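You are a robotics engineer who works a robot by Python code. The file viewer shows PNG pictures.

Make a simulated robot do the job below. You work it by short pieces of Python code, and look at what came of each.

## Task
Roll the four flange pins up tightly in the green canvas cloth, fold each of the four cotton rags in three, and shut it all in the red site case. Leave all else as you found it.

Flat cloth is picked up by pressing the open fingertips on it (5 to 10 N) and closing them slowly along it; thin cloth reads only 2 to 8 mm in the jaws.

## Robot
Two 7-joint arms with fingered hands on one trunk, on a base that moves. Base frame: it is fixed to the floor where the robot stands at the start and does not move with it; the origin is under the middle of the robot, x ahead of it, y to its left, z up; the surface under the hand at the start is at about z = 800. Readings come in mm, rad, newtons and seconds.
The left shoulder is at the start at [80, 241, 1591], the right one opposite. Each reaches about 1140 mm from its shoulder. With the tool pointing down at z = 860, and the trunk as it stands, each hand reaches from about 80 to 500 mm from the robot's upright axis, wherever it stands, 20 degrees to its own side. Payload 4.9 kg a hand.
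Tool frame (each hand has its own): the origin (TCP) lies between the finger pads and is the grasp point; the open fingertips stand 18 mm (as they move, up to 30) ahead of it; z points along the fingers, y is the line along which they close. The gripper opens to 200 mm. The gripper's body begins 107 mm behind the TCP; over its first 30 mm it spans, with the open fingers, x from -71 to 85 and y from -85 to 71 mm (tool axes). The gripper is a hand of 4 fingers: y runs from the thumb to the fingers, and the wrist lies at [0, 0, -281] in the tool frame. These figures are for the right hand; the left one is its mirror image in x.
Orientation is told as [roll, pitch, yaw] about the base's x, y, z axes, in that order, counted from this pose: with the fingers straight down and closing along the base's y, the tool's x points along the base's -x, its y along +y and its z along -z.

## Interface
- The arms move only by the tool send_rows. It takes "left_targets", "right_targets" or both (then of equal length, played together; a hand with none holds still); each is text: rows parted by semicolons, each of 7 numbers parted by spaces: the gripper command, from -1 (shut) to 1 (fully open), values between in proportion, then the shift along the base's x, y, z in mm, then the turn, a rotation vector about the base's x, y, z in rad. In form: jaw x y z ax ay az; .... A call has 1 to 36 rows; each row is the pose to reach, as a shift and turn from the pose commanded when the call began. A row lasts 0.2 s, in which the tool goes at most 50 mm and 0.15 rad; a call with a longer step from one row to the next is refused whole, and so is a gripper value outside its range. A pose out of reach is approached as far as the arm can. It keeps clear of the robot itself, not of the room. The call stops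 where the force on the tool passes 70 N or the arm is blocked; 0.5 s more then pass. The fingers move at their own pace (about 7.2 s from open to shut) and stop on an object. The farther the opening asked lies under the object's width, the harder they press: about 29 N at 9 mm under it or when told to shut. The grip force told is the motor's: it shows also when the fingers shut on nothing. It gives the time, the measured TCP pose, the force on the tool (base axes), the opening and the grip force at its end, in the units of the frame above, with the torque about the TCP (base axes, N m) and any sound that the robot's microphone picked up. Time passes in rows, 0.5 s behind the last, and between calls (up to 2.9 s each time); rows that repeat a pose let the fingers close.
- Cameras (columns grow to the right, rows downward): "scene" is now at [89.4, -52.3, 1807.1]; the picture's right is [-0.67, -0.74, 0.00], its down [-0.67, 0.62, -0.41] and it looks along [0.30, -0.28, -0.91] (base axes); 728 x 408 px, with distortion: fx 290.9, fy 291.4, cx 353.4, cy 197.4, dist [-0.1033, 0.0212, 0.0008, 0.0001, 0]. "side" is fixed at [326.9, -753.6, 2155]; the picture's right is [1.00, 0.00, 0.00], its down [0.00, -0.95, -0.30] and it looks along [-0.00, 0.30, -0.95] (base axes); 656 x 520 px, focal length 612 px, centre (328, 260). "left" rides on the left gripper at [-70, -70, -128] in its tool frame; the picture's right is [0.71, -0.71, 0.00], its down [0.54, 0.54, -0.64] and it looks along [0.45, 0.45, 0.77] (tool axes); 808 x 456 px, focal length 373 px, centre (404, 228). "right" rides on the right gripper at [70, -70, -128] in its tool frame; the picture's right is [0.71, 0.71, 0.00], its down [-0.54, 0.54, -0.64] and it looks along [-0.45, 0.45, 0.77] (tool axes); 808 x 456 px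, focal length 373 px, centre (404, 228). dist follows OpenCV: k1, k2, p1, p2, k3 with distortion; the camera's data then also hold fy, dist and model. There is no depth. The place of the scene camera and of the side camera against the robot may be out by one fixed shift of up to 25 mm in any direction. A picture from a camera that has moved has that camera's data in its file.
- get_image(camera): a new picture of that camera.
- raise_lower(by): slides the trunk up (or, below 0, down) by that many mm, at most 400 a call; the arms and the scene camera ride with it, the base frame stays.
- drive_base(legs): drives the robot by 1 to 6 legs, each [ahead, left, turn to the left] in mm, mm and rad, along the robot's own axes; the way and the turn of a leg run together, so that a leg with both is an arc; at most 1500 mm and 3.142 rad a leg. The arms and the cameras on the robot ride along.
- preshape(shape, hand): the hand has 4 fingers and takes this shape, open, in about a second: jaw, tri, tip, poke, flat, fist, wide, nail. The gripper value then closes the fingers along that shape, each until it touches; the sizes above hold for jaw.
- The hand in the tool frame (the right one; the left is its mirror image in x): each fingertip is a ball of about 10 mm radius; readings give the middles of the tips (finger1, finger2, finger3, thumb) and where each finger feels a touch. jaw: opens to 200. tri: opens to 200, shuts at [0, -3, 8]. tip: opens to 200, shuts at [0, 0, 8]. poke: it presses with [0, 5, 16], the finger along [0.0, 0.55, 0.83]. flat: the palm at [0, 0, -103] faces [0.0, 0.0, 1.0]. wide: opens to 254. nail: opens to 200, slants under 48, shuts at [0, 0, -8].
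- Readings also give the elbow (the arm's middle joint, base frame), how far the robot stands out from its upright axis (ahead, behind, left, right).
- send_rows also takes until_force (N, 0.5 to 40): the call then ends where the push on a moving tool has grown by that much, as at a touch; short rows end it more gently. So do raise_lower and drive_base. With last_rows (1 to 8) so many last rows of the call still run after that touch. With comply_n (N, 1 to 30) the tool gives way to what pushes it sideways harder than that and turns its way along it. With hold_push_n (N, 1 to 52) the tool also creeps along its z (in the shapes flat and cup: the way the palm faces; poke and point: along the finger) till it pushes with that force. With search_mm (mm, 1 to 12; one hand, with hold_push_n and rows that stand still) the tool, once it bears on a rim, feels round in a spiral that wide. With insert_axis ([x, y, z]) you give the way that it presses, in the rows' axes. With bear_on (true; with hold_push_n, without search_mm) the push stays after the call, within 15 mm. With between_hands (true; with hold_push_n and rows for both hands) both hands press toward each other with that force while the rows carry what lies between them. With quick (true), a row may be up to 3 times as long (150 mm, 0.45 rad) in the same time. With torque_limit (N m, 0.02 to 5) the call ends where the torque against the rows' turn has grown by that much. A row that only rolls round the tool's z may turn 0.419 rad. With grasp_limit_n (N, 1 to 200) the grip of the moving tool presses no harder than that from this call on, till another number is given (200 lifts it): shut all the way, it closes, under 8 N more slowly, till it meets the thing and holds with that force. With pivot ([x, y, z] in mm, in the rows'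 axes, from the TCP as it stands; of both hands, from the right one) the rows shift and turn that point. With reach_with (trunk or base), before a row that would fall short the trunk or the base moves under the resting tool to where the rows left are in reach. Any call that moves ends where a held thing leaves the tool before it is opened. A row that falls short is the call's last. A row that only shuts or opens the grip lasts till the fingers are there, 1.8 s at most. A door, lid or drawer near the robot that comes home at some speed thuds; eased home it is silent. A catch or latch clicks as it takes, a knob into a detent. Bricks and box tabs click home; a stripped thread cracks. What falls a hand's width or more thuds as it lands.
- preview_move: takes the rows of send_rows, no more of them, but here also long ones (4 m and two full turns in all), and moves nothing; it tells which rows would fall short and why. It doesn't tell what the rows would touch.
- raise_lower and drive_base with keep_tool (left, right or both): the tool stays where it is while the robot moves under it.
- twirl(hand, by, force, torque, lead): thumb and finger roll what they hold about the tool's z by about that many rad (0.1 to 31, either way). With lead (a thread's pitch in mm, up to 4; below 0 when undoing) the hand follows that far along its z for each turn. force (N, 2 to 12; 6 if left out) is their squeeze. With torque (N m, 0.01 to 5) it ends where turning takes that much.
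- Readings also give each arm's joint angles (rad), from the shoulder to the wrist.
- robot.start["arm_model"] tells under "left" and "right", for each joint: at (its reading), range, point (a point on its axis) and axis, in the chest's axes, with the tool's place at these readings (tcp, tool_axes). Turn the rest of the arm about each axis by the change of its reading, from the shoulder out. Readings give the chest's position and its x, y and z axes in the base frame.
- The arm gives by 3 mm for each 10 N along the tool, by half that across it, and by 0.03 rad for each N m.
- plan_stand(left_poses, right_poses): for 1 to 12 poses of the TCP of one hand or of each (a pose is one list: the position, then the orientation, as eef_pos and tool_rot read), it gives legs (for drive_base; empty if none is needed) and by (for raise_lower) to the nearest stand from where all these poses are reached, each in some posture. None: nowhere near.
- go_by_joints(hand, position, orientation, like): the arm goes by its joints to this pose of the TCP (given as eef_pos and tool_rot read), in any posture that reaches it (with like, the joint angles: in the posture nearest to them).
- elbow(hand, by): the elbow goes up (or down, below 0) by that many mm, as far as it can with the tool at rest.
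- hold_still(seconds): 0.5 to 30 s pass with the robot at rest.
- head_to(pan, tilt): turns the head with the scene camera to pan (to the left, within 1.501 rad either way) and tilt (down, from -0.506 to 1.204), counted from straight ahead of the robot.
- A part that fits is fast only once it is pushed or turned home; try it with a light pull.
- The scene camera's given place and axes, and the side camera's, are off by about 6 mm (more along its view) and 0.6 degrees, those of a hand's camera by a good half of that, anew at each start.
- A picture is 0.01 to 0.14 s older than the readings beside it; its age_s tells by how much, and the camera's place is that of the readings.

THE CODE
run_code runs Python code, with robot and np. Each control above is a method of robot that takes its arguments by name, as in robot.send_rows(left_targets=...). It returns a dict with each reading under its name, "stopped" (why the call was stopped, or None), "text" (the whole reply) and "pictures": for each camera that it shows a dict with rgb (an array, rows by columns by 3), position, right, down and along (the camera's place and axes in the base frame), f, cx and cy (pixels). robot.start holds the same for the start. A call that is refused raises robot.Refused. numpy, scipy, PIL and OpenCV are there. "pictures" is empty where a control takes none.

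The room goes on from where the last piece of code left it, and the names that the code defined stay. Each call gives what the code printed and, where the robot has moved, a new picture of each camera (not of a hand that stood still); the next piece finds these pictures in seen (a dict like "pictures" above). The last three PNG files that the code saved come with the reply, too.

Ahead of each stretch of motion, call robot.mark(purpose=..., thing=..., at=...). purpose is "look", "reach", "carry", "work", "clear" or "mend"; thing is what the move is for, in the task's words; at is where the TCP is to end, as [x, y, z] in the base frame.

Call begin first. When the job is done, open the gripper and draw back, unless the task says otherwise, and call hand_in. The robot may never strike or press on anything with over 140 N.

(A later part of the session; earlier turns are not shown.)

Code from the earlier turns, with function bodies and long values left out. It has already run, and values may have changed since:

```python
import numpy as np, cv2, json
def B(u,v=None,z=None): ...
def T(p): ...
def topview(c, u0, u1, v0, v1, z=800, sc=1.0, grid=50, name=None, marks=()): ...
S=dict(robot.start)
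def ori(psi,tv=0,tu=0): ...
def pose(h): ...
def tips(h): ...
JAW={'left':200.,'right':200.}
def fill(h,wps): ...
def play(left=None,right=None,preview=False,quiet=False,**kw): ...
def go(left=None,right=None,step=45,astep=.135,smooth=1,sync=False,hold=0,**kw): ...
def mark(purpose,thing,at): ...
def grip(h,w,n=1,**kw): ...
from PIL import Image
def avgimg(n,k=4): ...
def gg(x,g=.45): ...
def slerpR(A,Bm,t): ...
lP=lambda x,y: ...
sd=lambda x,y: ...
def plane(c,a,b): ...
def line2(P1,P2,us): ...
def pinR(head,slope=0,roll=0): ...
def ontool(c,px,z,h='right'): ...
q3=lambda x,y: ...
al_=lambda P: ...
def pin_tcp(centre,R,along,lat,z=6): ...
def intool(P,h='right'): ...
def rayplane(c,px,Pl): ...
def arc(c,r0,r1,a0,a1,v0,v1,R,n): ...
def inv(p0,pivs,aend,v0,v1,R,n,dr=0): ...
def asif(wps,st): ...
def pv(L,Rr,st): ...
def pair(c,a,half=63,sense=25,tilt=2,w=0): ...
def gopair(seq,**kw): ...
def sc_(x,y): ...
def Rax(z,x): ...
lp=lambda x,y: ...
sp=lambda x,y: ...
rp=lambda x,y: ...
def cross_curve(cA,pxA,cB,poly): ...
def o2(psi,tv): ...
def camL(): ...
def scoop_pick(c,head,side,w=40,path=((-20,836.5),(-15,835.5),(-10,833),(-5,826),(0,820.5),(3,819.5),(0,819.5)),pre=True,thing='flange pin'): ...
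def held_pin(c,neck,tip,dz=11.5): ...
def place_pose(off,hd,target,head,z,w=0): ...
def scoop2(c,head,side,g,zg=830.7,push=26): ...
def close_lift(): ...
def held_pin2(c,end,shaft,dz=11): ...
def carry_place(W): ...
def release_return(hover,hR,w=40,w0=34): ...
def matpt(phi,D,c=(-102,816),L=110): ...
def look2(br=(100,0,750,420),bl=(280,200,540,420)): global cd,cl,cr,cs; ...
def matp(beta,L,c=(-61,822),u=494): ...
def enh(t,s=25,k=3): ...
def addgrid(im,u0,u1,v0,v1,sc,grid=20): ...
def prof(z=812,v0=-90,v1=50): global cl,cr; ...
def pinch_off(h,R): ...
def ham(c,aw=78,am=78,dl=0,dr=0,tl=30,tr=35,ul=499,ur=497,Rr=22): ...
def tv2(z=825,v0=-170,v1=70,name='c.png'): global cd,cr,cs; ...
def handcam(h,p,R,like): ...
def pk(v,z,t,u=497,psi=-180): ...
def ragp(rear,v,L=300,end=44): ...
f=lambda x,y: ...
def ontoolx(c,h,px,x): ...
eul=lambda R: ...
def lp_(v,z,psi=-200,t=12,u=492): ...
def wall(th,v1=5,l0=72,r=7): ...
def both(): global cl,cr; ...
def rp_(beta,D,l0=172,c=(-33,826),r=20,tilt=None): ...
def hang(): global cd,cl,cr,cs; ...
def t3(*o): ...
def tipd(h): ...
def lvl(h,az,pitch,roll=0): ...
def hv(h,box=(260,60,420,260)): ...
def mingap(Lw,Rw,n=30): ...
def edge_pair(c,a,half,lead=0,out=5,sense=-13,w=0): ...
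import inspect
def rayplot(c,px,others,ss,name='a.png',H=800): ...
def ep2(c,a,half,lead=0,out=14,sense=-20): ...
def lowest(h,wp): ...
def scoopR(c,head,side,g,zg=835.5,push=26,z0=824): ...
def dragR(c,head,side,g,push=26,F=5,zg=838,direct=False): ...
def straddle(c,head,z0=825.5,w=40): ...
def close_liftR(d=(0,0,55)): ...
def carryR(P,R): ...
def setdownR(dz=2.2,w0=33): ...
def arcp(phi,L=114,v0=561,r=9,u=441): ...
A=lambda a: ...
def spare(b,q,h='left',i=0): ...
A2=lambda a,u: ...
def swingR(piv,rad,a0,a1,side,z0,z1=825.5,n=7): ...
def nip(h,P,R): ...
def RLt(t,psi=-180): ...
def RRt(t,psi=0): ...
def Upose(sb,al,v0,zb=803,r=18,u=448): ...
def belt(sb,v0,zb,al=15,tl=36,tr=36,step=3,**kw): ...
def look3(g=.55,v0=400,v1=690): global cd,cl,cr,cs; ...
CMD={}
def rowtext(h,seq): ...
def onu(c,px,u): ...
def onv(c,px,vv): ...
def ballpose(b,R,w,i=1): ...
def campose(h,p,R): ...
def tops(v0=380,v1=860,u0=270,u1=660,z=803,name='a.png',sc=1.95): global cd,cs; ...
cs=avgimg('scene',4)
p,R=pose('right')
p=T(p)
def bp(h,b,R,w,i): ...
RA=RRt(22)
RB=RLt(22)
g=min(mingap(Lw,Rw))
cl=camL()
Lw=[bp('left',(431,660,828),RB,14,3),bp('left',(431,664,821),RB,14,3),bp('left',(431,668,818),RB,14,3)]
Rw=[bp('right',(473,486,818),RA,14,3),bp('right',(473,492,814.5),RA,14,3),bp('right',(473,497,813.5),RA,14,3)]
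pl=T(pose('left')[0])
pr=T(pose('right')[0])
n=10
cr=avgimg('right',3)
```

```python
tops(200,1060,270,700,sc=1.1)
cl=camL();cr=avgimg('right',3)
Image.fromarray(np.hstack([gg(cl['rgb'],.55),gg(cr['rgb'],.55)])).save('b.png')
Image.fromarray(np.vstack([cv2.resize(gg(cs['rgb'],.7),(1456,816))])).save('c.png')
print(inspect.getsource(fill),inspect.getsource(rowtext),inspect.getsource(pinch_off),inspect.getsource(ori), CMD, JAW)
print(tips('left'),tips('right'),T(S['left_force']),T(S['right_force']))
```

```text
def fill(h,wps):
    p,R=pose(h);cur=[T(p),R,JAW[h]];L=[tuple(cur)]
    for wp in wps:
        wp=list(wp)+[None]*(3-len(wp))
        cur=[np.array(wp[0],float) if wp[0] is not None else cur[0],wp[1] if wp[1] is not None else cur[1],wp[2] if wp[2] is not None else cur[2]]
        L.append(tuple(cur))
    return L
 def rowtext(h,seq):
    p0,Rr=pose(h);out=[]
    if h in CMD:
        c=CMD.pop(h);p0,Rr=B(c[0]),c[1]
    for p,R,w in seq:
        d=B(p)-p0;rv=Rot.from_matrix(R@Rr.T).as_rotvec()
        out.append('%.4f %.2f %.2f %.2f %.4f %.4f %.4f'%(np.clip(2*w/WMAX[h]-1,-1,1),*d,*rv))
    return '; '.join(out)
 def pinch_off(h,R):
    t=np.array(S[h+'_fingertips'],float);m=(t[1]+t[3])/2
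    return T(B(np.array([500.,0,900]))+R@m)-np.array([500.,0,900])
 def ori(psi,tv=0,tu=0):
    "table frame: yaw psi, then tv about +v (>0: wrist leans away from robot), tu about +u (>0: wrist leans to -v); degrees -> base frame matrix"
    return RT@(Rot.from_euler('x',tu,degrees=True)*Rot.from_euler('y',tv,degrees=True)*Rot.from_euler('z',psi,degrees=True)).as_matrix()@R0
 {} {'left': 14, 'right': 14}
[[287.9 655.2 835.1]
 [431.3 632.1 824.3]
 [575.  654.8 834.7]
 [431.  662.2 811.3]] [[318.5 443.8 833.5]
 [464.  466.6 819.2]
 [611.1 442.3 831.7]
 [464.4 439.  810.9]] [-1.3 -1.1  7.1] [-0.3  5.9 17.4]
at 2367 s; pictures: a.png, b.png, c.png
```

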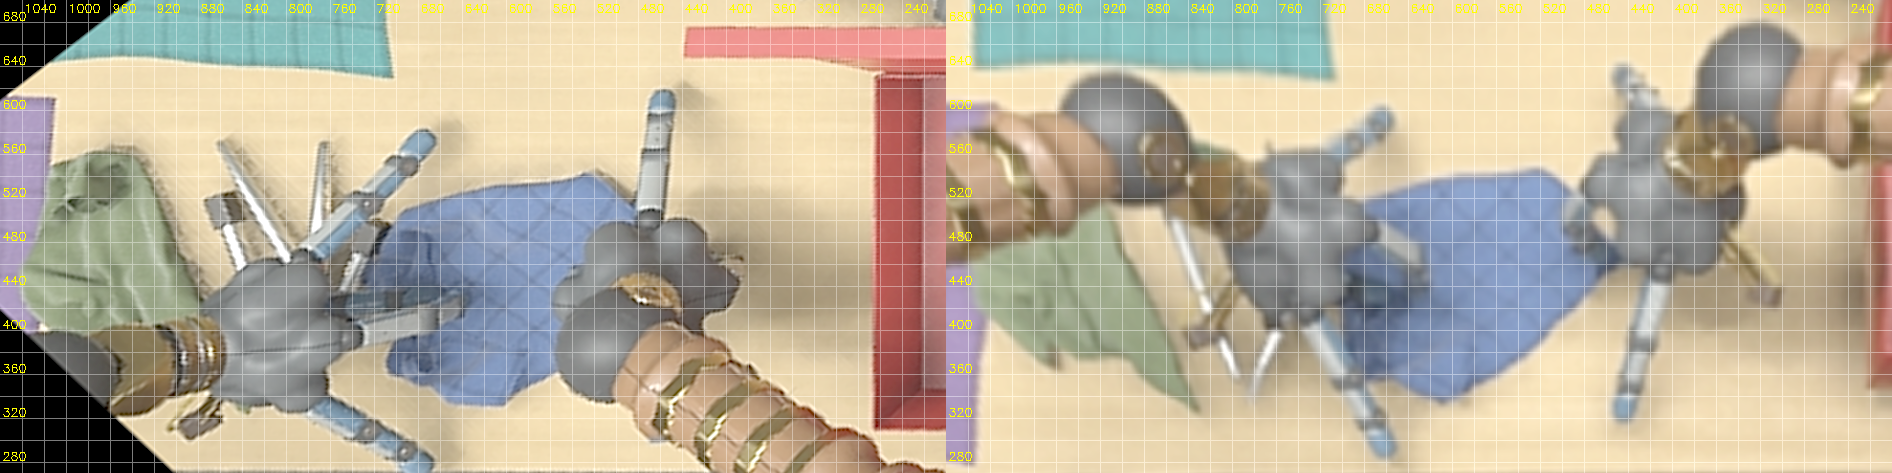

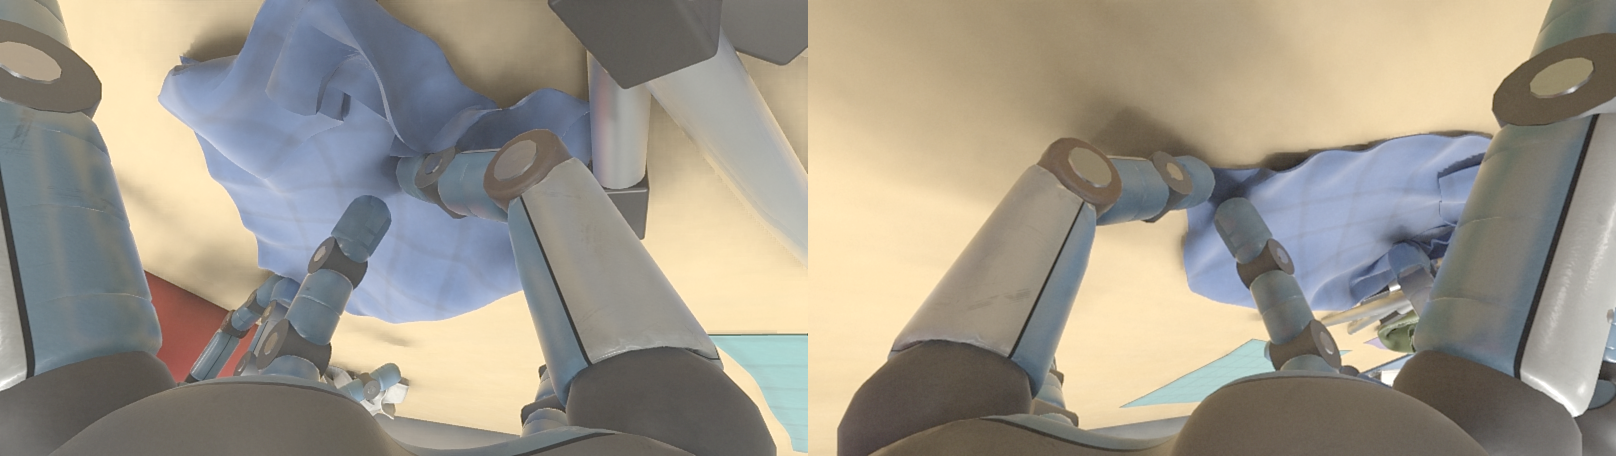

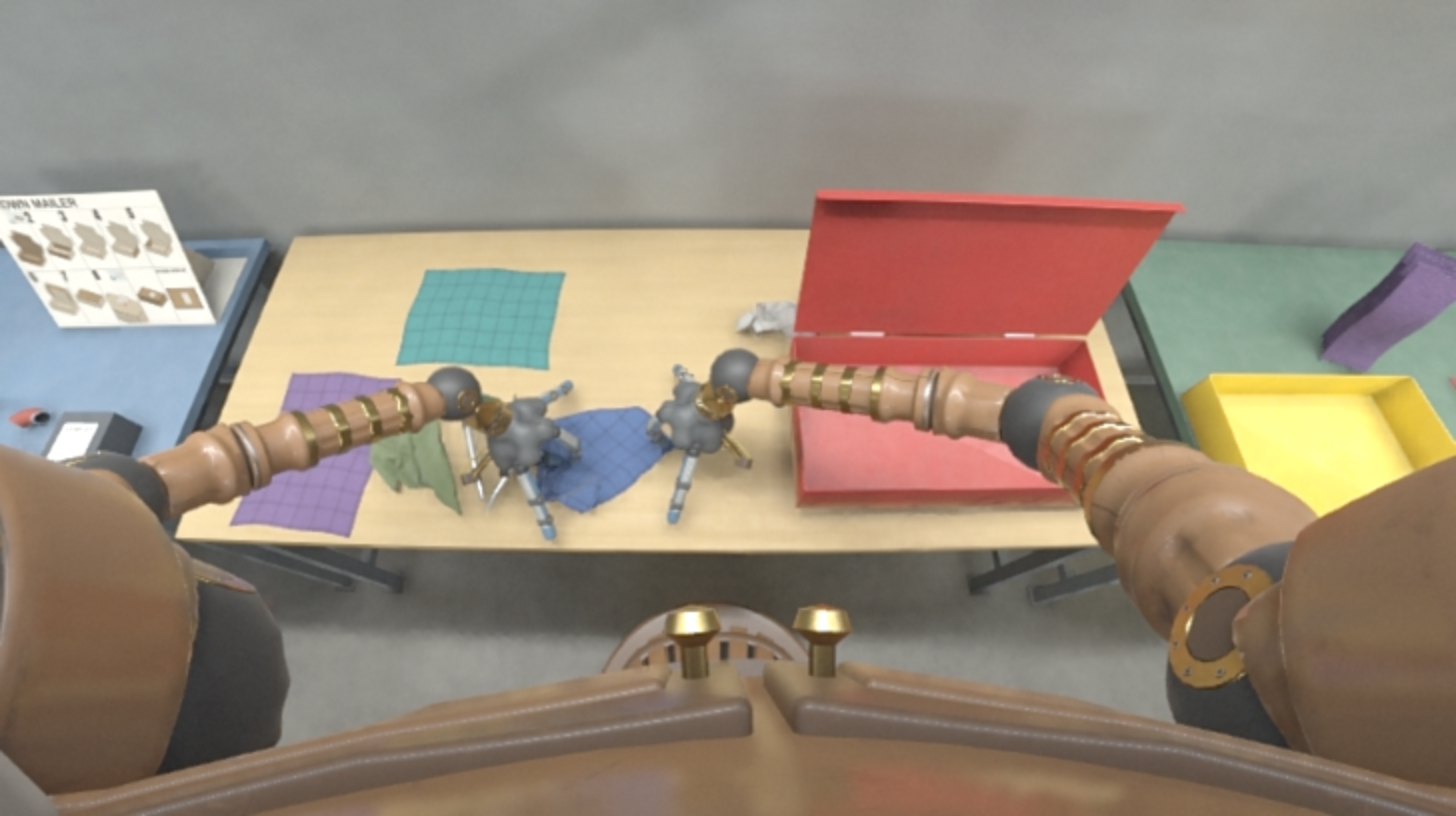

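```python
pl,Rl_=pose('left');pr,Rr_=pose('right');pl=T(pl);pr=T(pr)
mark('work','blue cotton rag',pr+[-10,-138,2.5])
r=go(left=[(pl+[2,-20,0],Rl_,14),(pl+[8,-134,0],Rl_,14)],right=[(pr+[-1,-20,2],Rr_,14),(pr+[-10,-138,2.2],Rr_,14)],sync=True,step=14,hold=2)
tops(200,900,270,700,sc=1.35)
cl=camL();cr=avgimg('right',3)
Image.fromarray(np.hstack([gg(cl['rgb'],.55),gg(cr['rgb'],.55)])).save('b.png')
print(tips('left'),tips('right'),T(S['left_force']),T(S['right_force']))
```

```text
> left_mean force: [2.72, 2.71, 7.31]
  > right_mean force: [24.59, 22.36, 16.26]
  > right_touch: [-, -, -, [0.0, -67.6, -104.6]]
  > left joints allow a turn about the tool's z of: [2.618, -4.363]
  > right joints allow a turn about the tool's z of: [4.363, -2.967]
left T [439.1 518.6 825.2] psi,tv,tu [-179.9   -0.   -22.2] F [0.  4.1 7. ] w 13.4 g 0.1 q [1.09, 0.9, -2.24, 1.62, 1.06, -0.79, -0.78]
right T [454.5 320.5 822.3] psi,tv,tu [-0.2 -0.4 19.1] F [-0.3 32.9 16. ] w 12.8 g 0.1 q [0.85, 0.87, -2.17, 1.57, 0.95, -0.82, -0.52]
t 2370.1 stand [ -47.3  372.     0.3 1600. ]
[[296.2 523.3 835.8]
 [439.6 500.2 825. ]
 [583.3 522.9 835.4]
 [439.4 530.4 812.1]] [[308.4 316.7 834.6]
 [453.9 338.6 819.6]
 [601.  315.1 834.2]
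 [454.4 307.7 810.4]] [0.  4.1 7. ] [-0.3 32.9 16. ]
at 2370 s; pictures: scene, right, left, side, a.png, b.png
```

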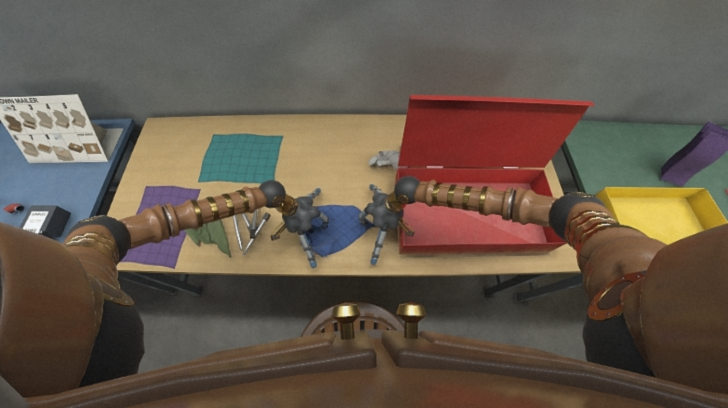

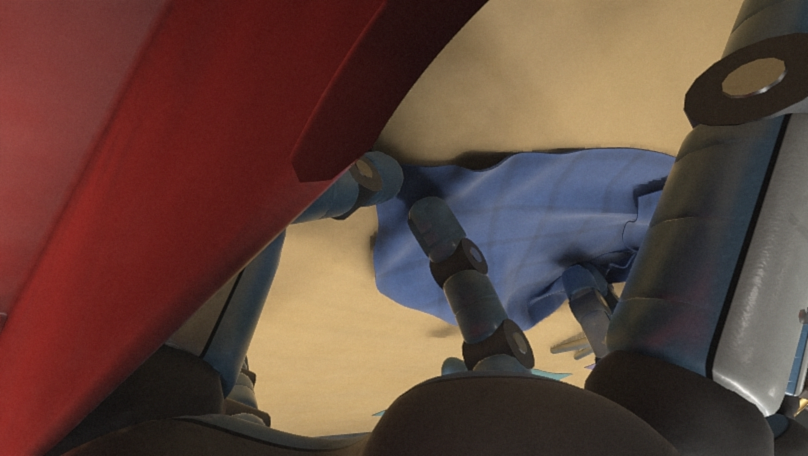

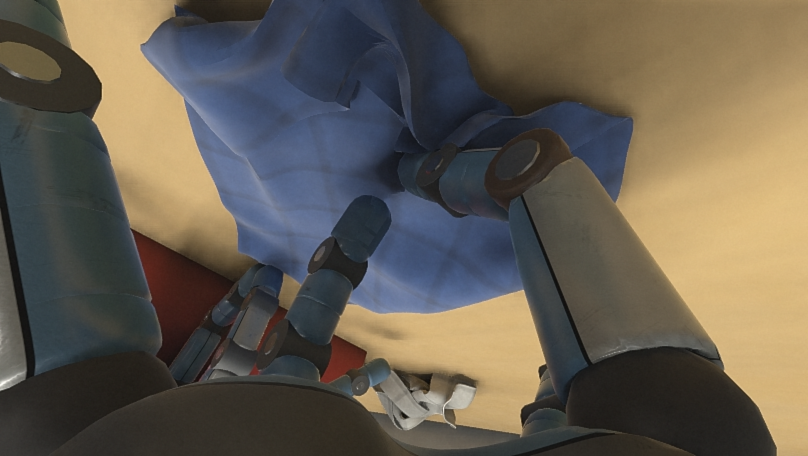

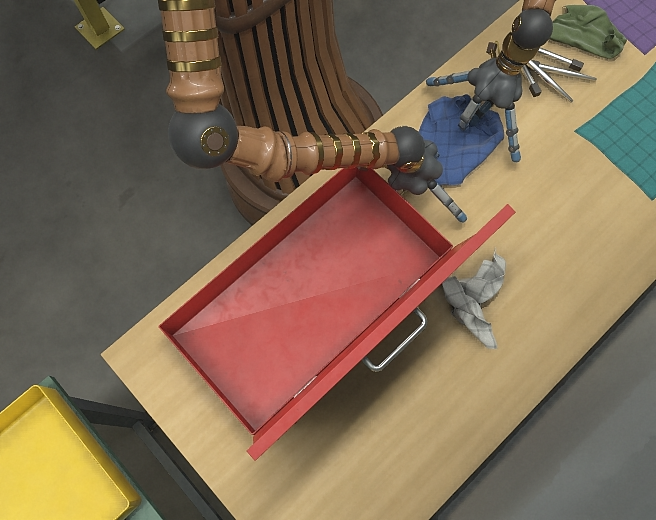

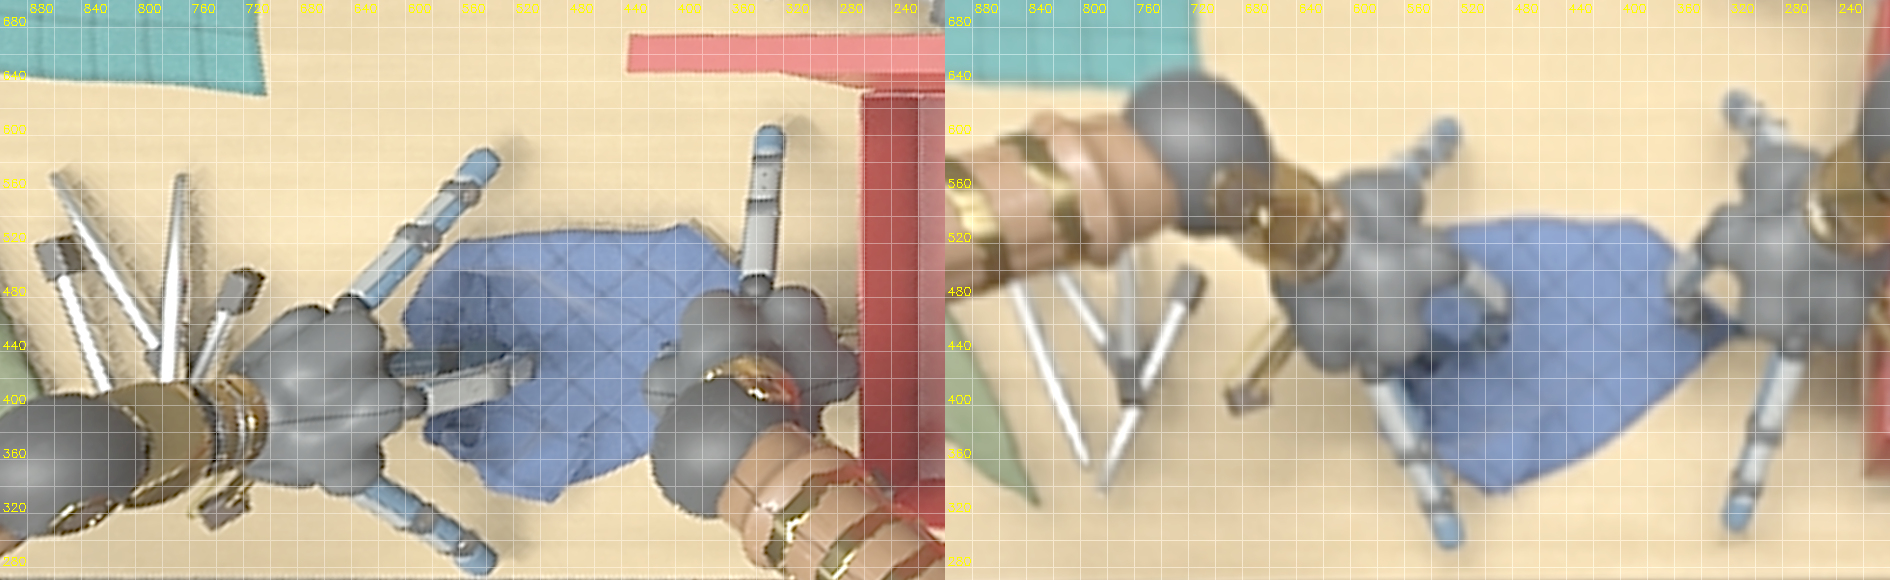

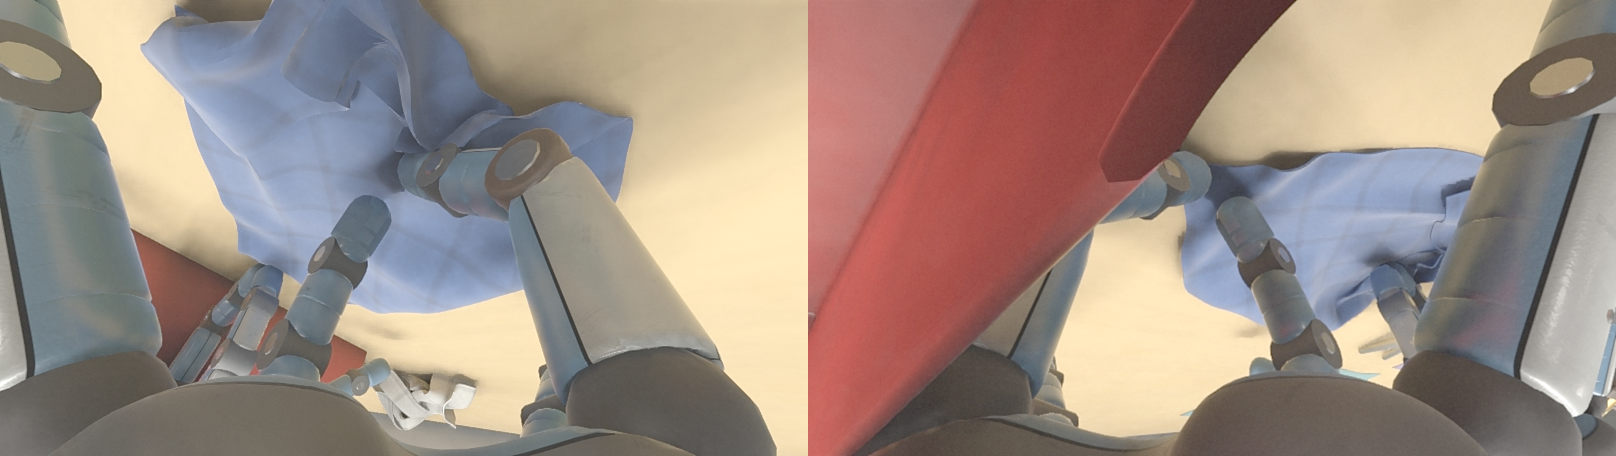

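```python
CMD['right']=(pr+[-10,-138,2.2],Rr_)
wp=bp('right',(454,308,813.3),RRt(11),14,3)
mark('mend','blue cotton rag',wp[0])
p0=pr+[-10,-138,2.2]
seq=[(p0+(wp[0]-p0)*f,slerpR(Rr_,RRt(11),f),14) for f in (.35,.7,1,1,1)]
r=play(right=seq)
tops(100,800,270,700,sc=1.35)
cl=camL();cr=avgimg('right',3)
Image.fromarray(np.hstack([gg(cl['rgb'],.55),gg(cr['rgb'],.55)])).save('b.png')
print(tips('left'),tips('right'),T(S['left_force']),T(S['right_force']))
```

```text
> left_mean force: [0.55, 0.3, 5.29]
  > right_mean force: [-0.8, 1.08, 16.43]
  > right_touch: [-, -, -, [0.9, -20.9, 21.0]]
  > right joints allow a turn about the tool's z of: [4.189, -3.142]
right T [454.3 319.5 824. ] psi,tv,tu [-0.3 -0.1 10.2] F [-2.  -0.6 16.2] w 13.0 g 0.0 q [0.75, 0.87, -2.13, 1.58, 0.85, -0.99, -0.38]
t 2371.5 stand [ -47.3  371.9    0.3 1600. ]
[[296.2 520.6 834.9]
 [439.6 497.2 824.4]
 [583.3 519.6 835.1]
 [439.4 527.3 811.4]] [[308.3 317.7 837.6]
 [453.3 337.2 819.7]
 [600.9 315.8 835.8]
 [454.7 301.1 811. ]] [0.1 0.4 5.5] [-2.  -0.6 16.2]
at 2371 s; pictures: scene, right, side, a.png, b.png
```

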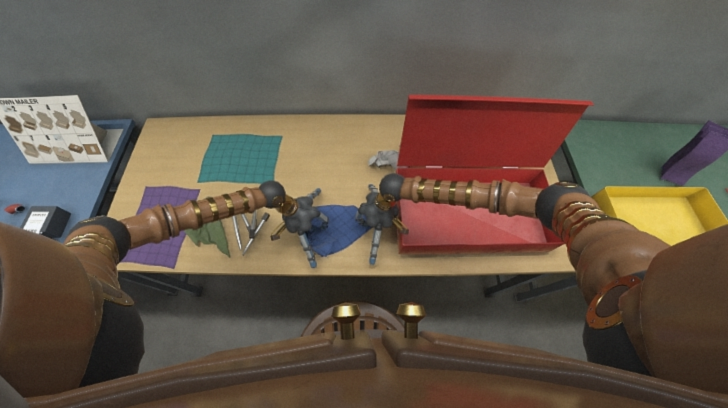

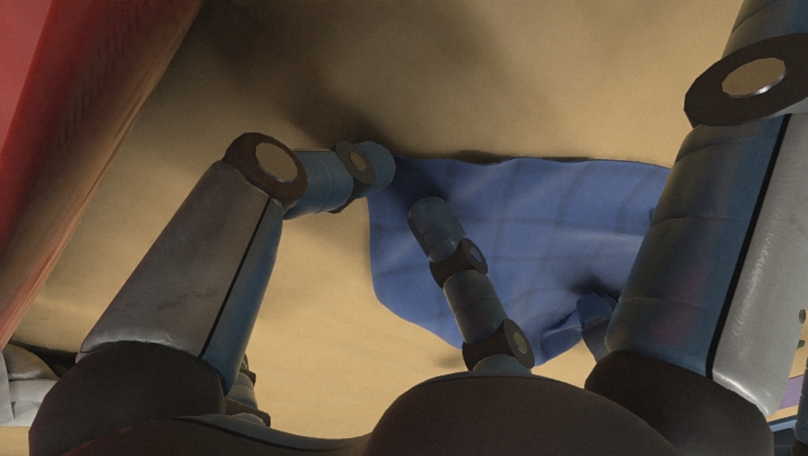

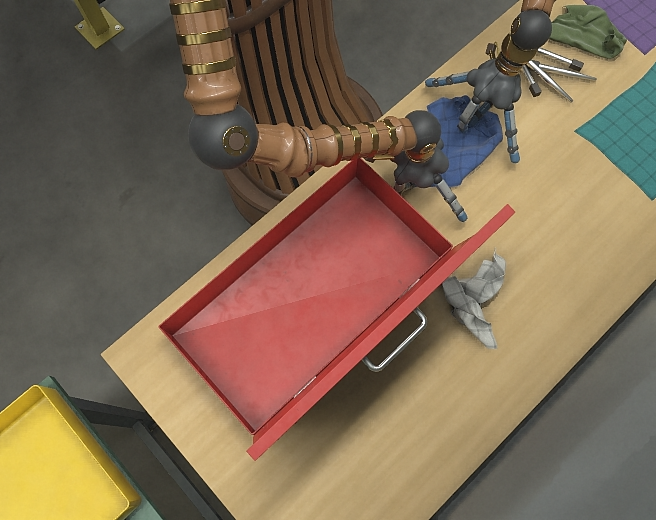

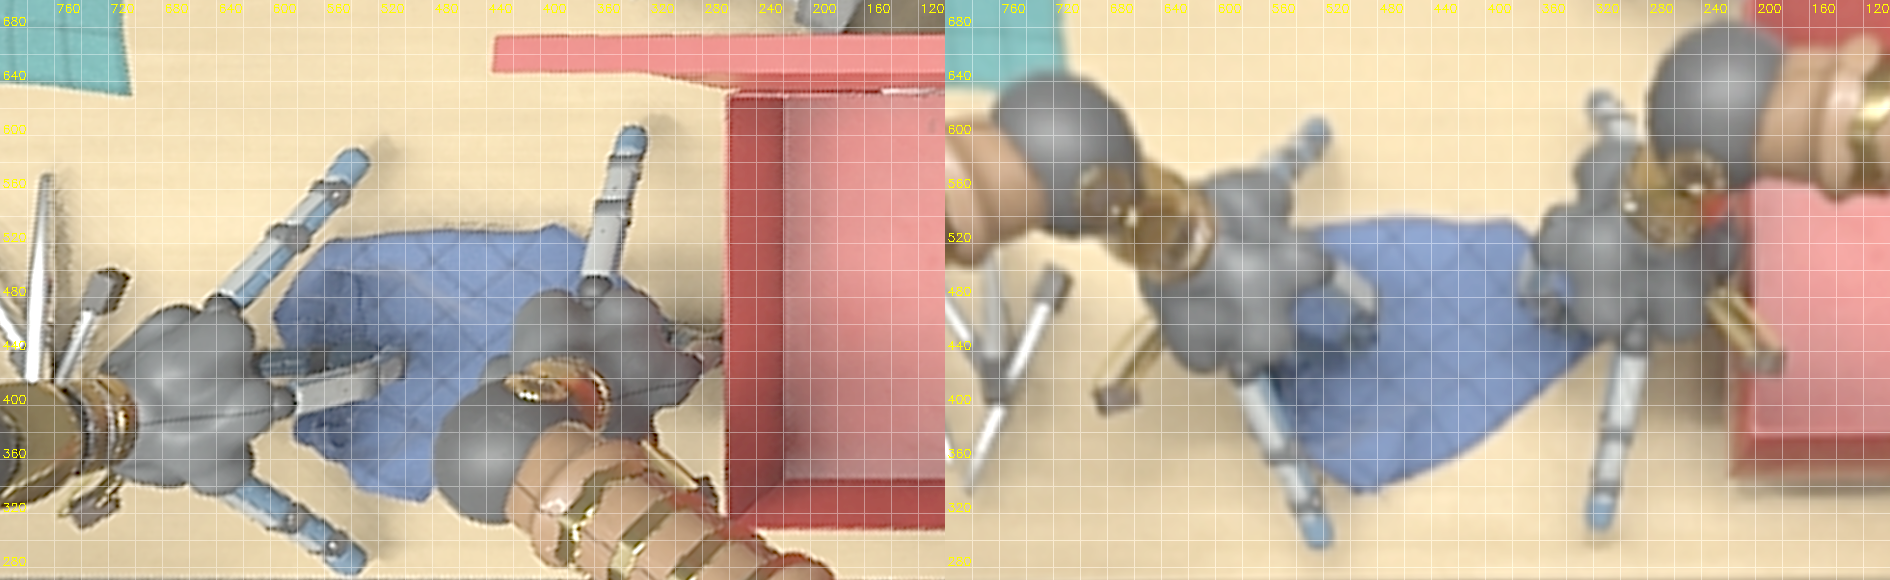

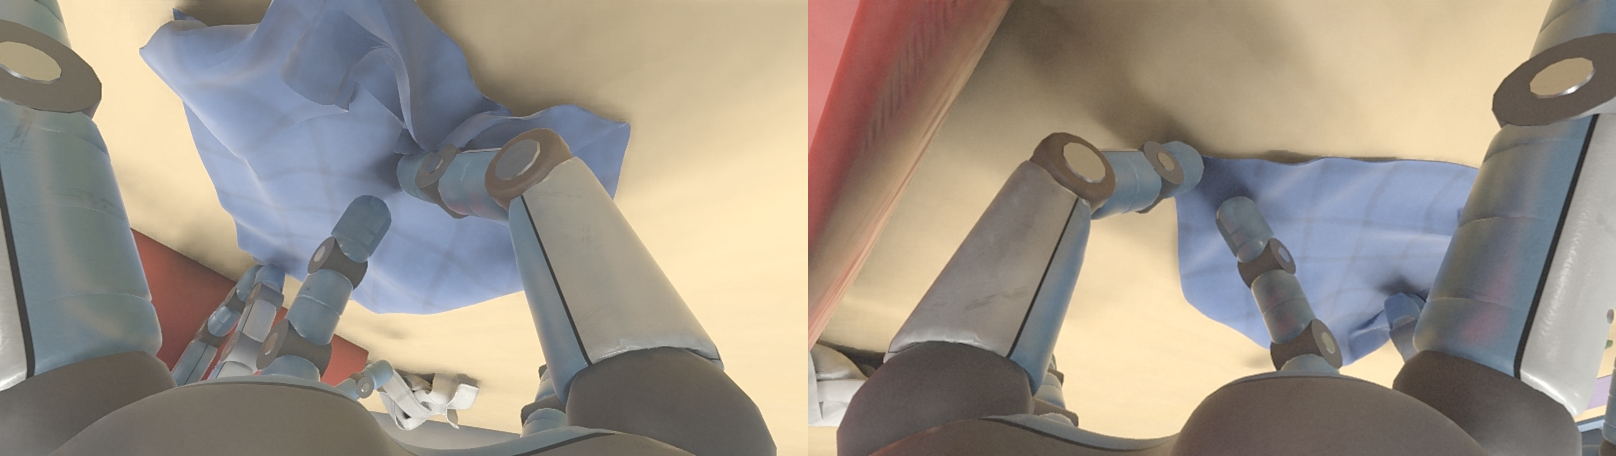

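```python
pl,Rl_=pose('left');pl=T(pl)
mark('work','blue cotton rag',pl+[8,115,-.6])
r=go(left=[(pl+[1,12,-.6],Rl_,14),(pl+[8,115,-.6],Rl_,14)],step=10,hold=2)
tops(200,900,270,700,sc=1.35)
cl=camL();cr=avgimg('right',3)
Image.fromarray(np.hstack([gg(cl['rgb'],.55),gg(cr['rgb'],.55)])).save('b.png')
print(tips('left'),tips('right'),T(S['left_force']),T(S['right_force']))
```

```text
> left_mean force: [-4.14, -2.12, 7.9]
  > right_mean force: [-0.66, -0.14, 11.8]
  > right_touch: [-, -, -, [1.0, -17.6, 18.8]]
  > left joints allow a turn about the tool's z of: [1.92, -4.538]
left T [446.8 629.7 824.4] psi,tv,tu [-180.    -0.   -22.4] F [-1.3 -4.4  8.2] w 14.5 g 0.0 q [1.21, 1.0, -2.28, 1.55, 1.3, -0.74, -1.08]
t 2374.9 stand [ -47.3  372.     0.3 1601. ]
[[303.9 634.7 835. ]
 [447.4 611.3 824.3]
 [591.  633.8 834.6]
 [447.1 641.4 811.2]] [[308.6 317.7 835.3]
 [455.  338.  816.4]
 [601.2 315.8 834.1]
 [454.5 305.6 811.1]] [-1.3 -4.4  8.2] [-0.3 -0.7 12.3]
at 2375 s; pictures: scene, left, side, a.png, b.png
```

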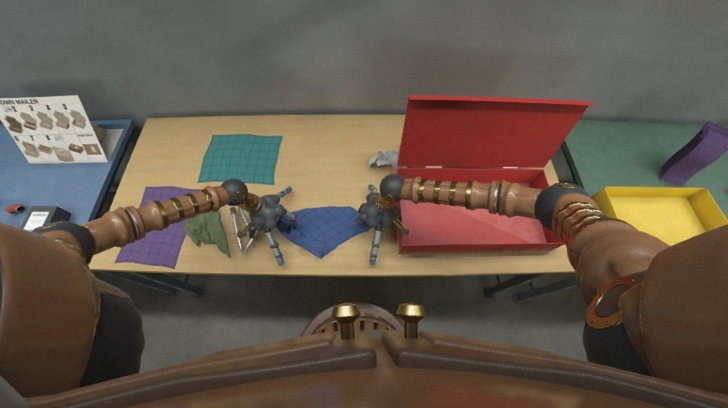

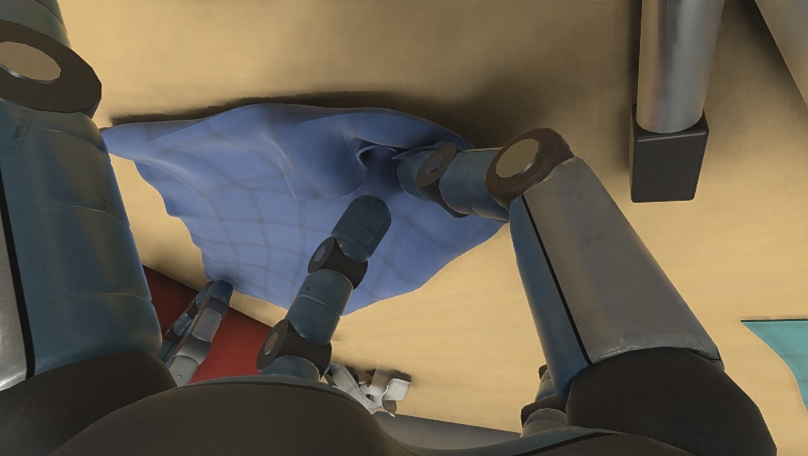

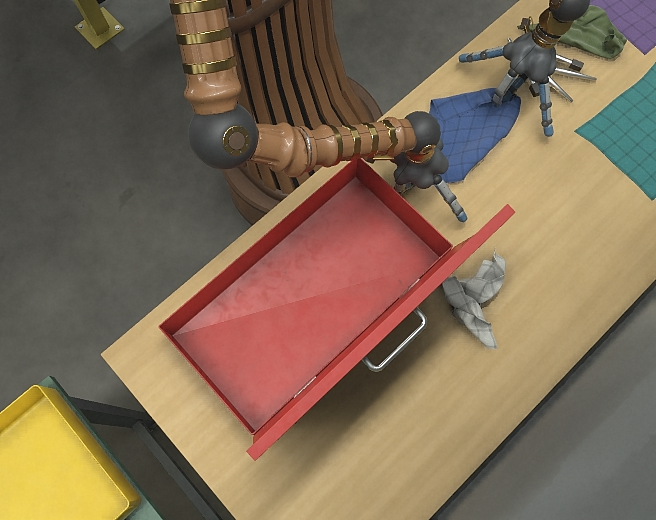

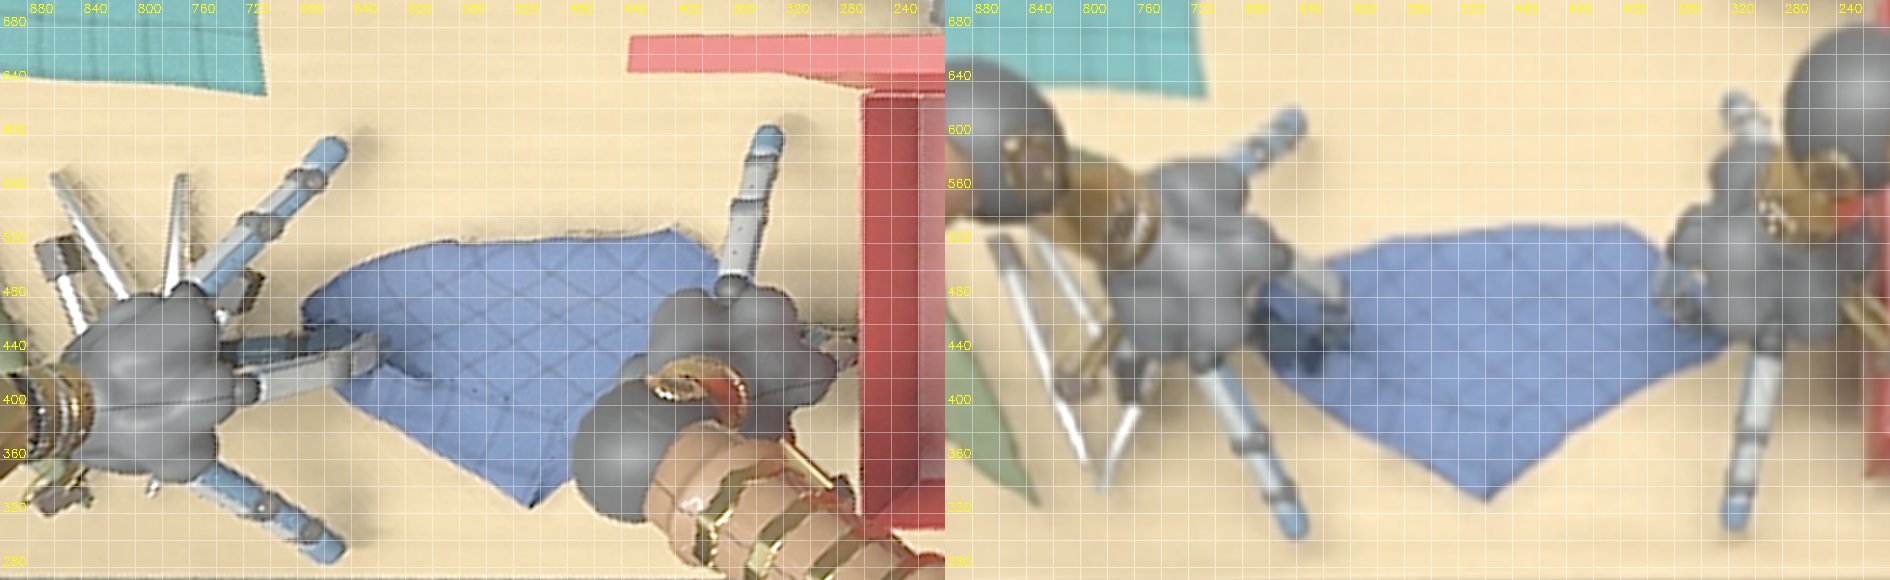

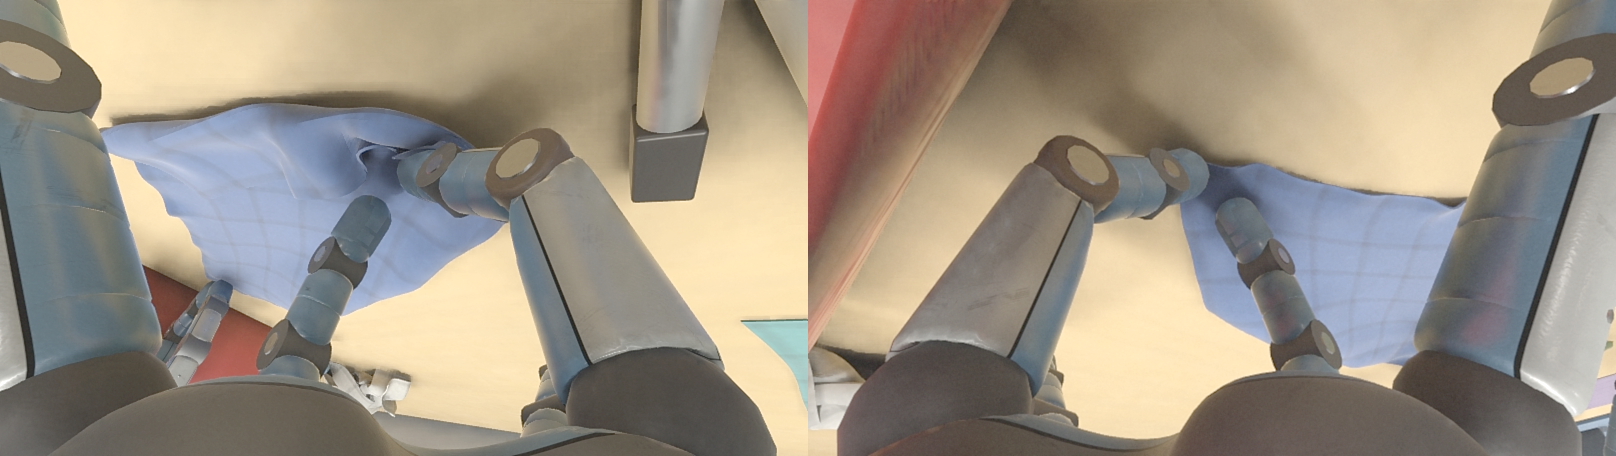

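```python
pl,Rl_=pose('left');pl=T(pl)
mark('work','blue cotton rag',pl+[0,58,1.3])
r=go(left=[(pl+[0,5,1.3],Rl_,14),(pl+[0,58,1.3],Rl_,14)],step=7,hold=2)
def L2(v0=200,v1=900,sc=1.35,g=.55):
    global cl,cr
    tops(v0,v1,270,700,sc=sc)
    cl=camL();cr=avgimg('right',3)
    Image.fromarray(np.hstack([gg(cl['rgb'],g),gg(cr['rgb'],g)])).save('b.png')
    print(tips('left')[[1,3]].tolist(),tips('right')[[1,3]].tolist(),T(S['left_force']),T(S['right_force']))
L2()
```

```text
> left_mean force: [-2.74, -1.43, 5.82]
  > right_mean force: [-0.85, -0.16, 12.32]
  > right_touch: [-, -, -, [1.2, -17.0, 18.2]]
  > left joints allow a turn about the tool's z of: [1.745, -4.887]
left T [446.8 688.6 825.3] psi,tv,tu [-180.    -0.   -22.3] F [-1.  -2.1  5.7] w 13.7 g 0.0 q [1.26, 1.04, -2.28, 1.5, 1.41, -0.74, -1.24]
t 2377.6 stand [ -47.3  372.     0.3 1601.3]
[[447.2704821030015, 670.2693317086702, 825.1399996636256], [447.0638120214218, 700.3912008659782, 812.1449896233298]] [[455.0194810478542, 338.1204323220895, 816.4220953230166], [454.46214480183926, 305.7453963965965, 811.1394420945799]] [-1.  -2.1  5.7] [-0.5 -0.9 12.5]
at 2378 s; pictures: scene, left, side, a.png, b.png
```

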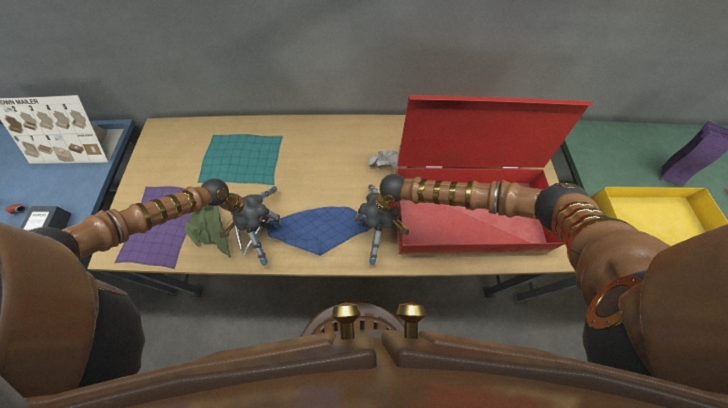

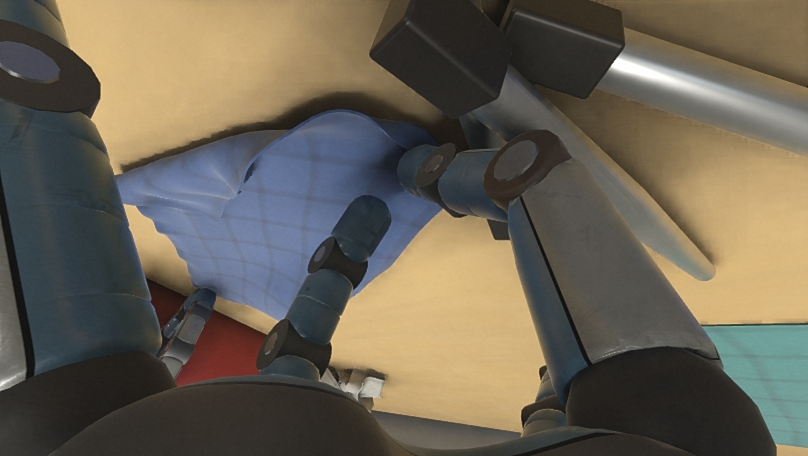

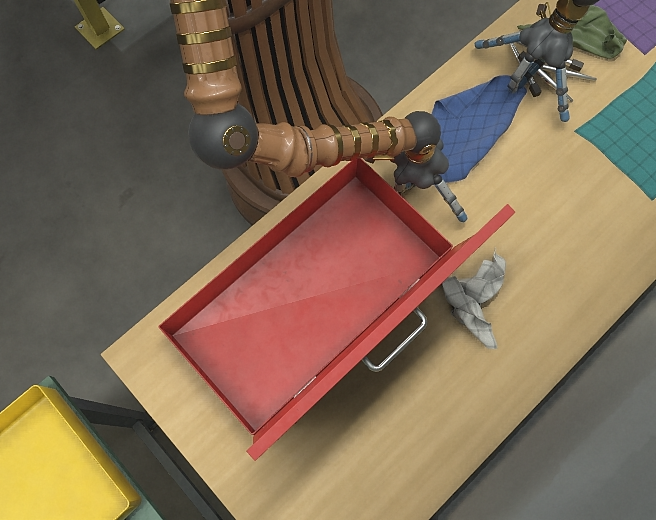

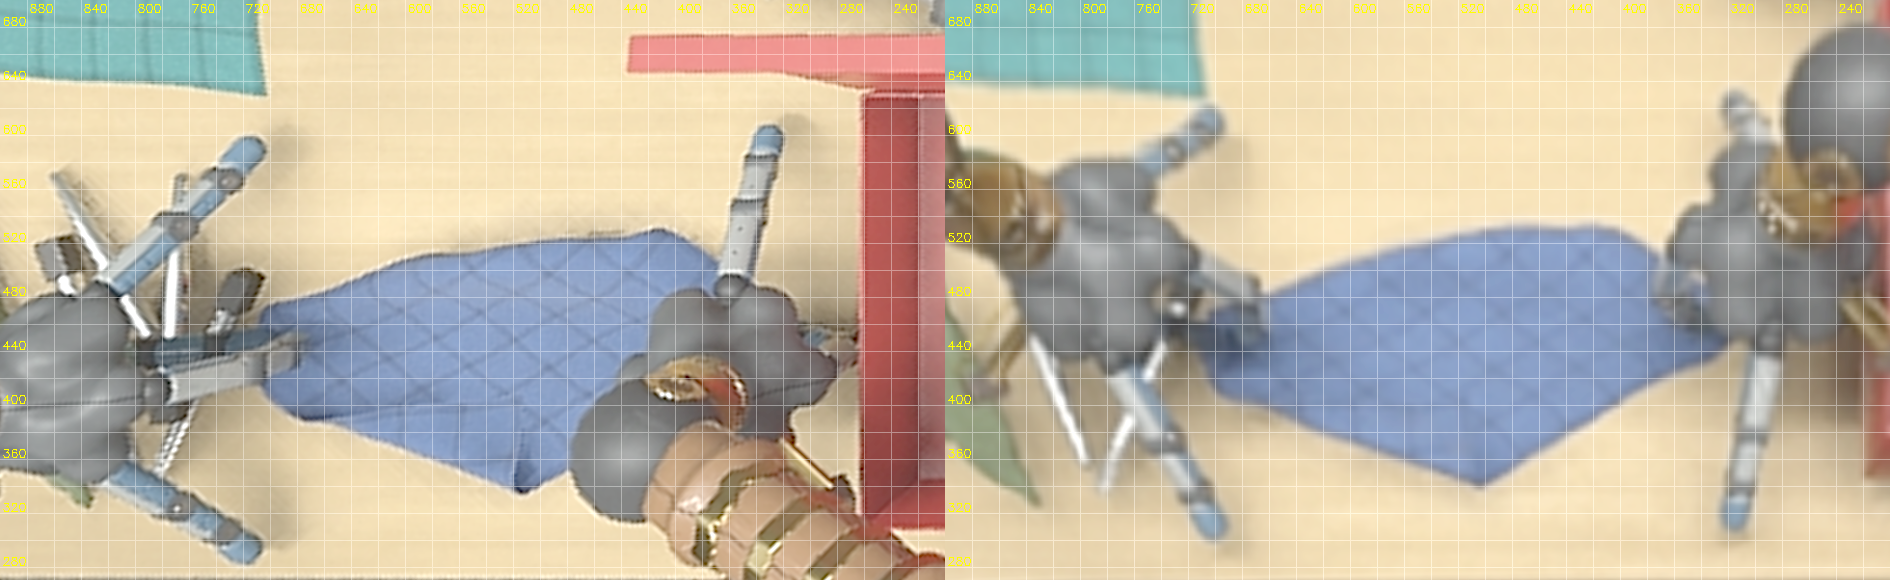

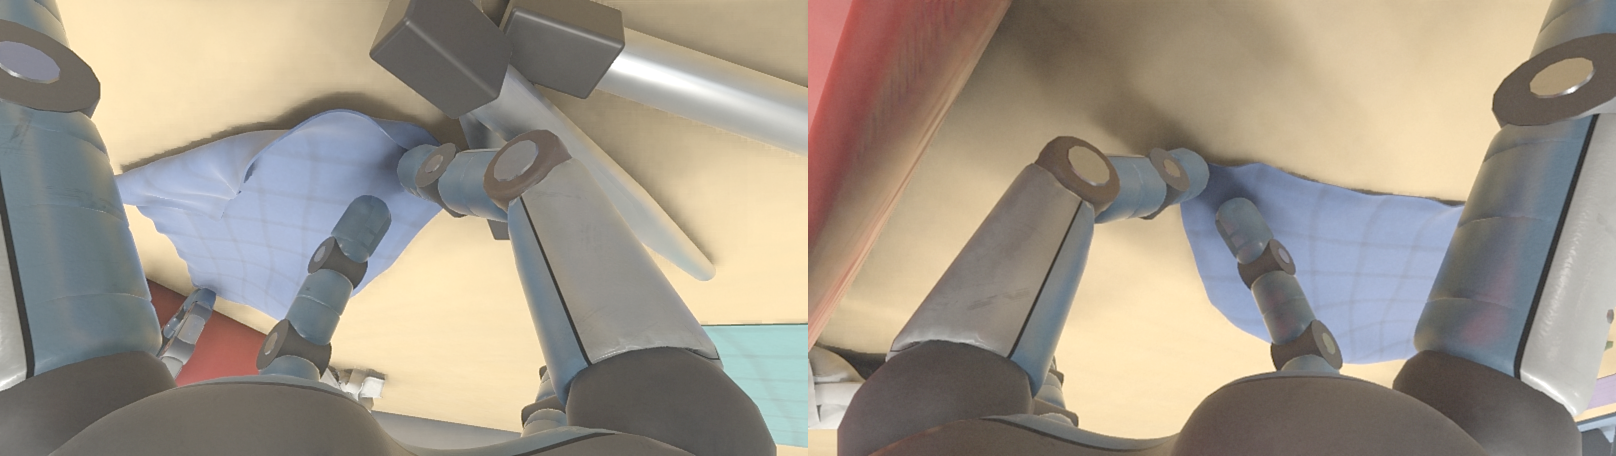

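```python
Rb=RLt(22)
W=[bp('left',b,Rb,14,3) for b in [(447,698,830),(440,610,842),(432,548,830),(428,541,816),(400,545,815.3),(345,565,815.3),(290,590,815.5),(282,596,840)]]
print(min(mingap(W,[(T(pose('right')[0]),pose('right')[1],14)]*len(W))))
mark('reach','blue cotton rag',W[3][0])
go(left=W[:4],step=25,quiet=True)
mark('work','blue cotton rag',W[-1][0])
r=go(left=W[4:],step=14)
L2()
```

```text
(126, 207)
  > right_touch: [-, -, -, [1.3, -17.2, 19.2]]
  > left joints allow a turn about the tool's z of: [2.269, -4.014]
left T [282.  583.8 853.8] psi,tv,tu [-179.9    0.2  -21.8] F [-1.6 -0.  -0.9] w 14.7 g 0.0 q [1.46, 1.04, -2.56, 1.95, 0.84, -0.75, -0.68]
t 2384.4 stand [ -47.3  372.     0.3 1600.6]
[[282.47111047339513, 565.4827294607128, 853.4735384850685], [282.62359353146934, 597.1320910902532, 839.9704033913364]] [[454.50451659380843, 336.38953630032586, 817.3514551949384], [455.0425857103238, 305.1628388517261, 810.7549524791452]] [-1.6 -0.  -0.9] [-1.  -1.1 11.9]
at 2384 s; pictures: scene, left, side, a.png, b.png
```

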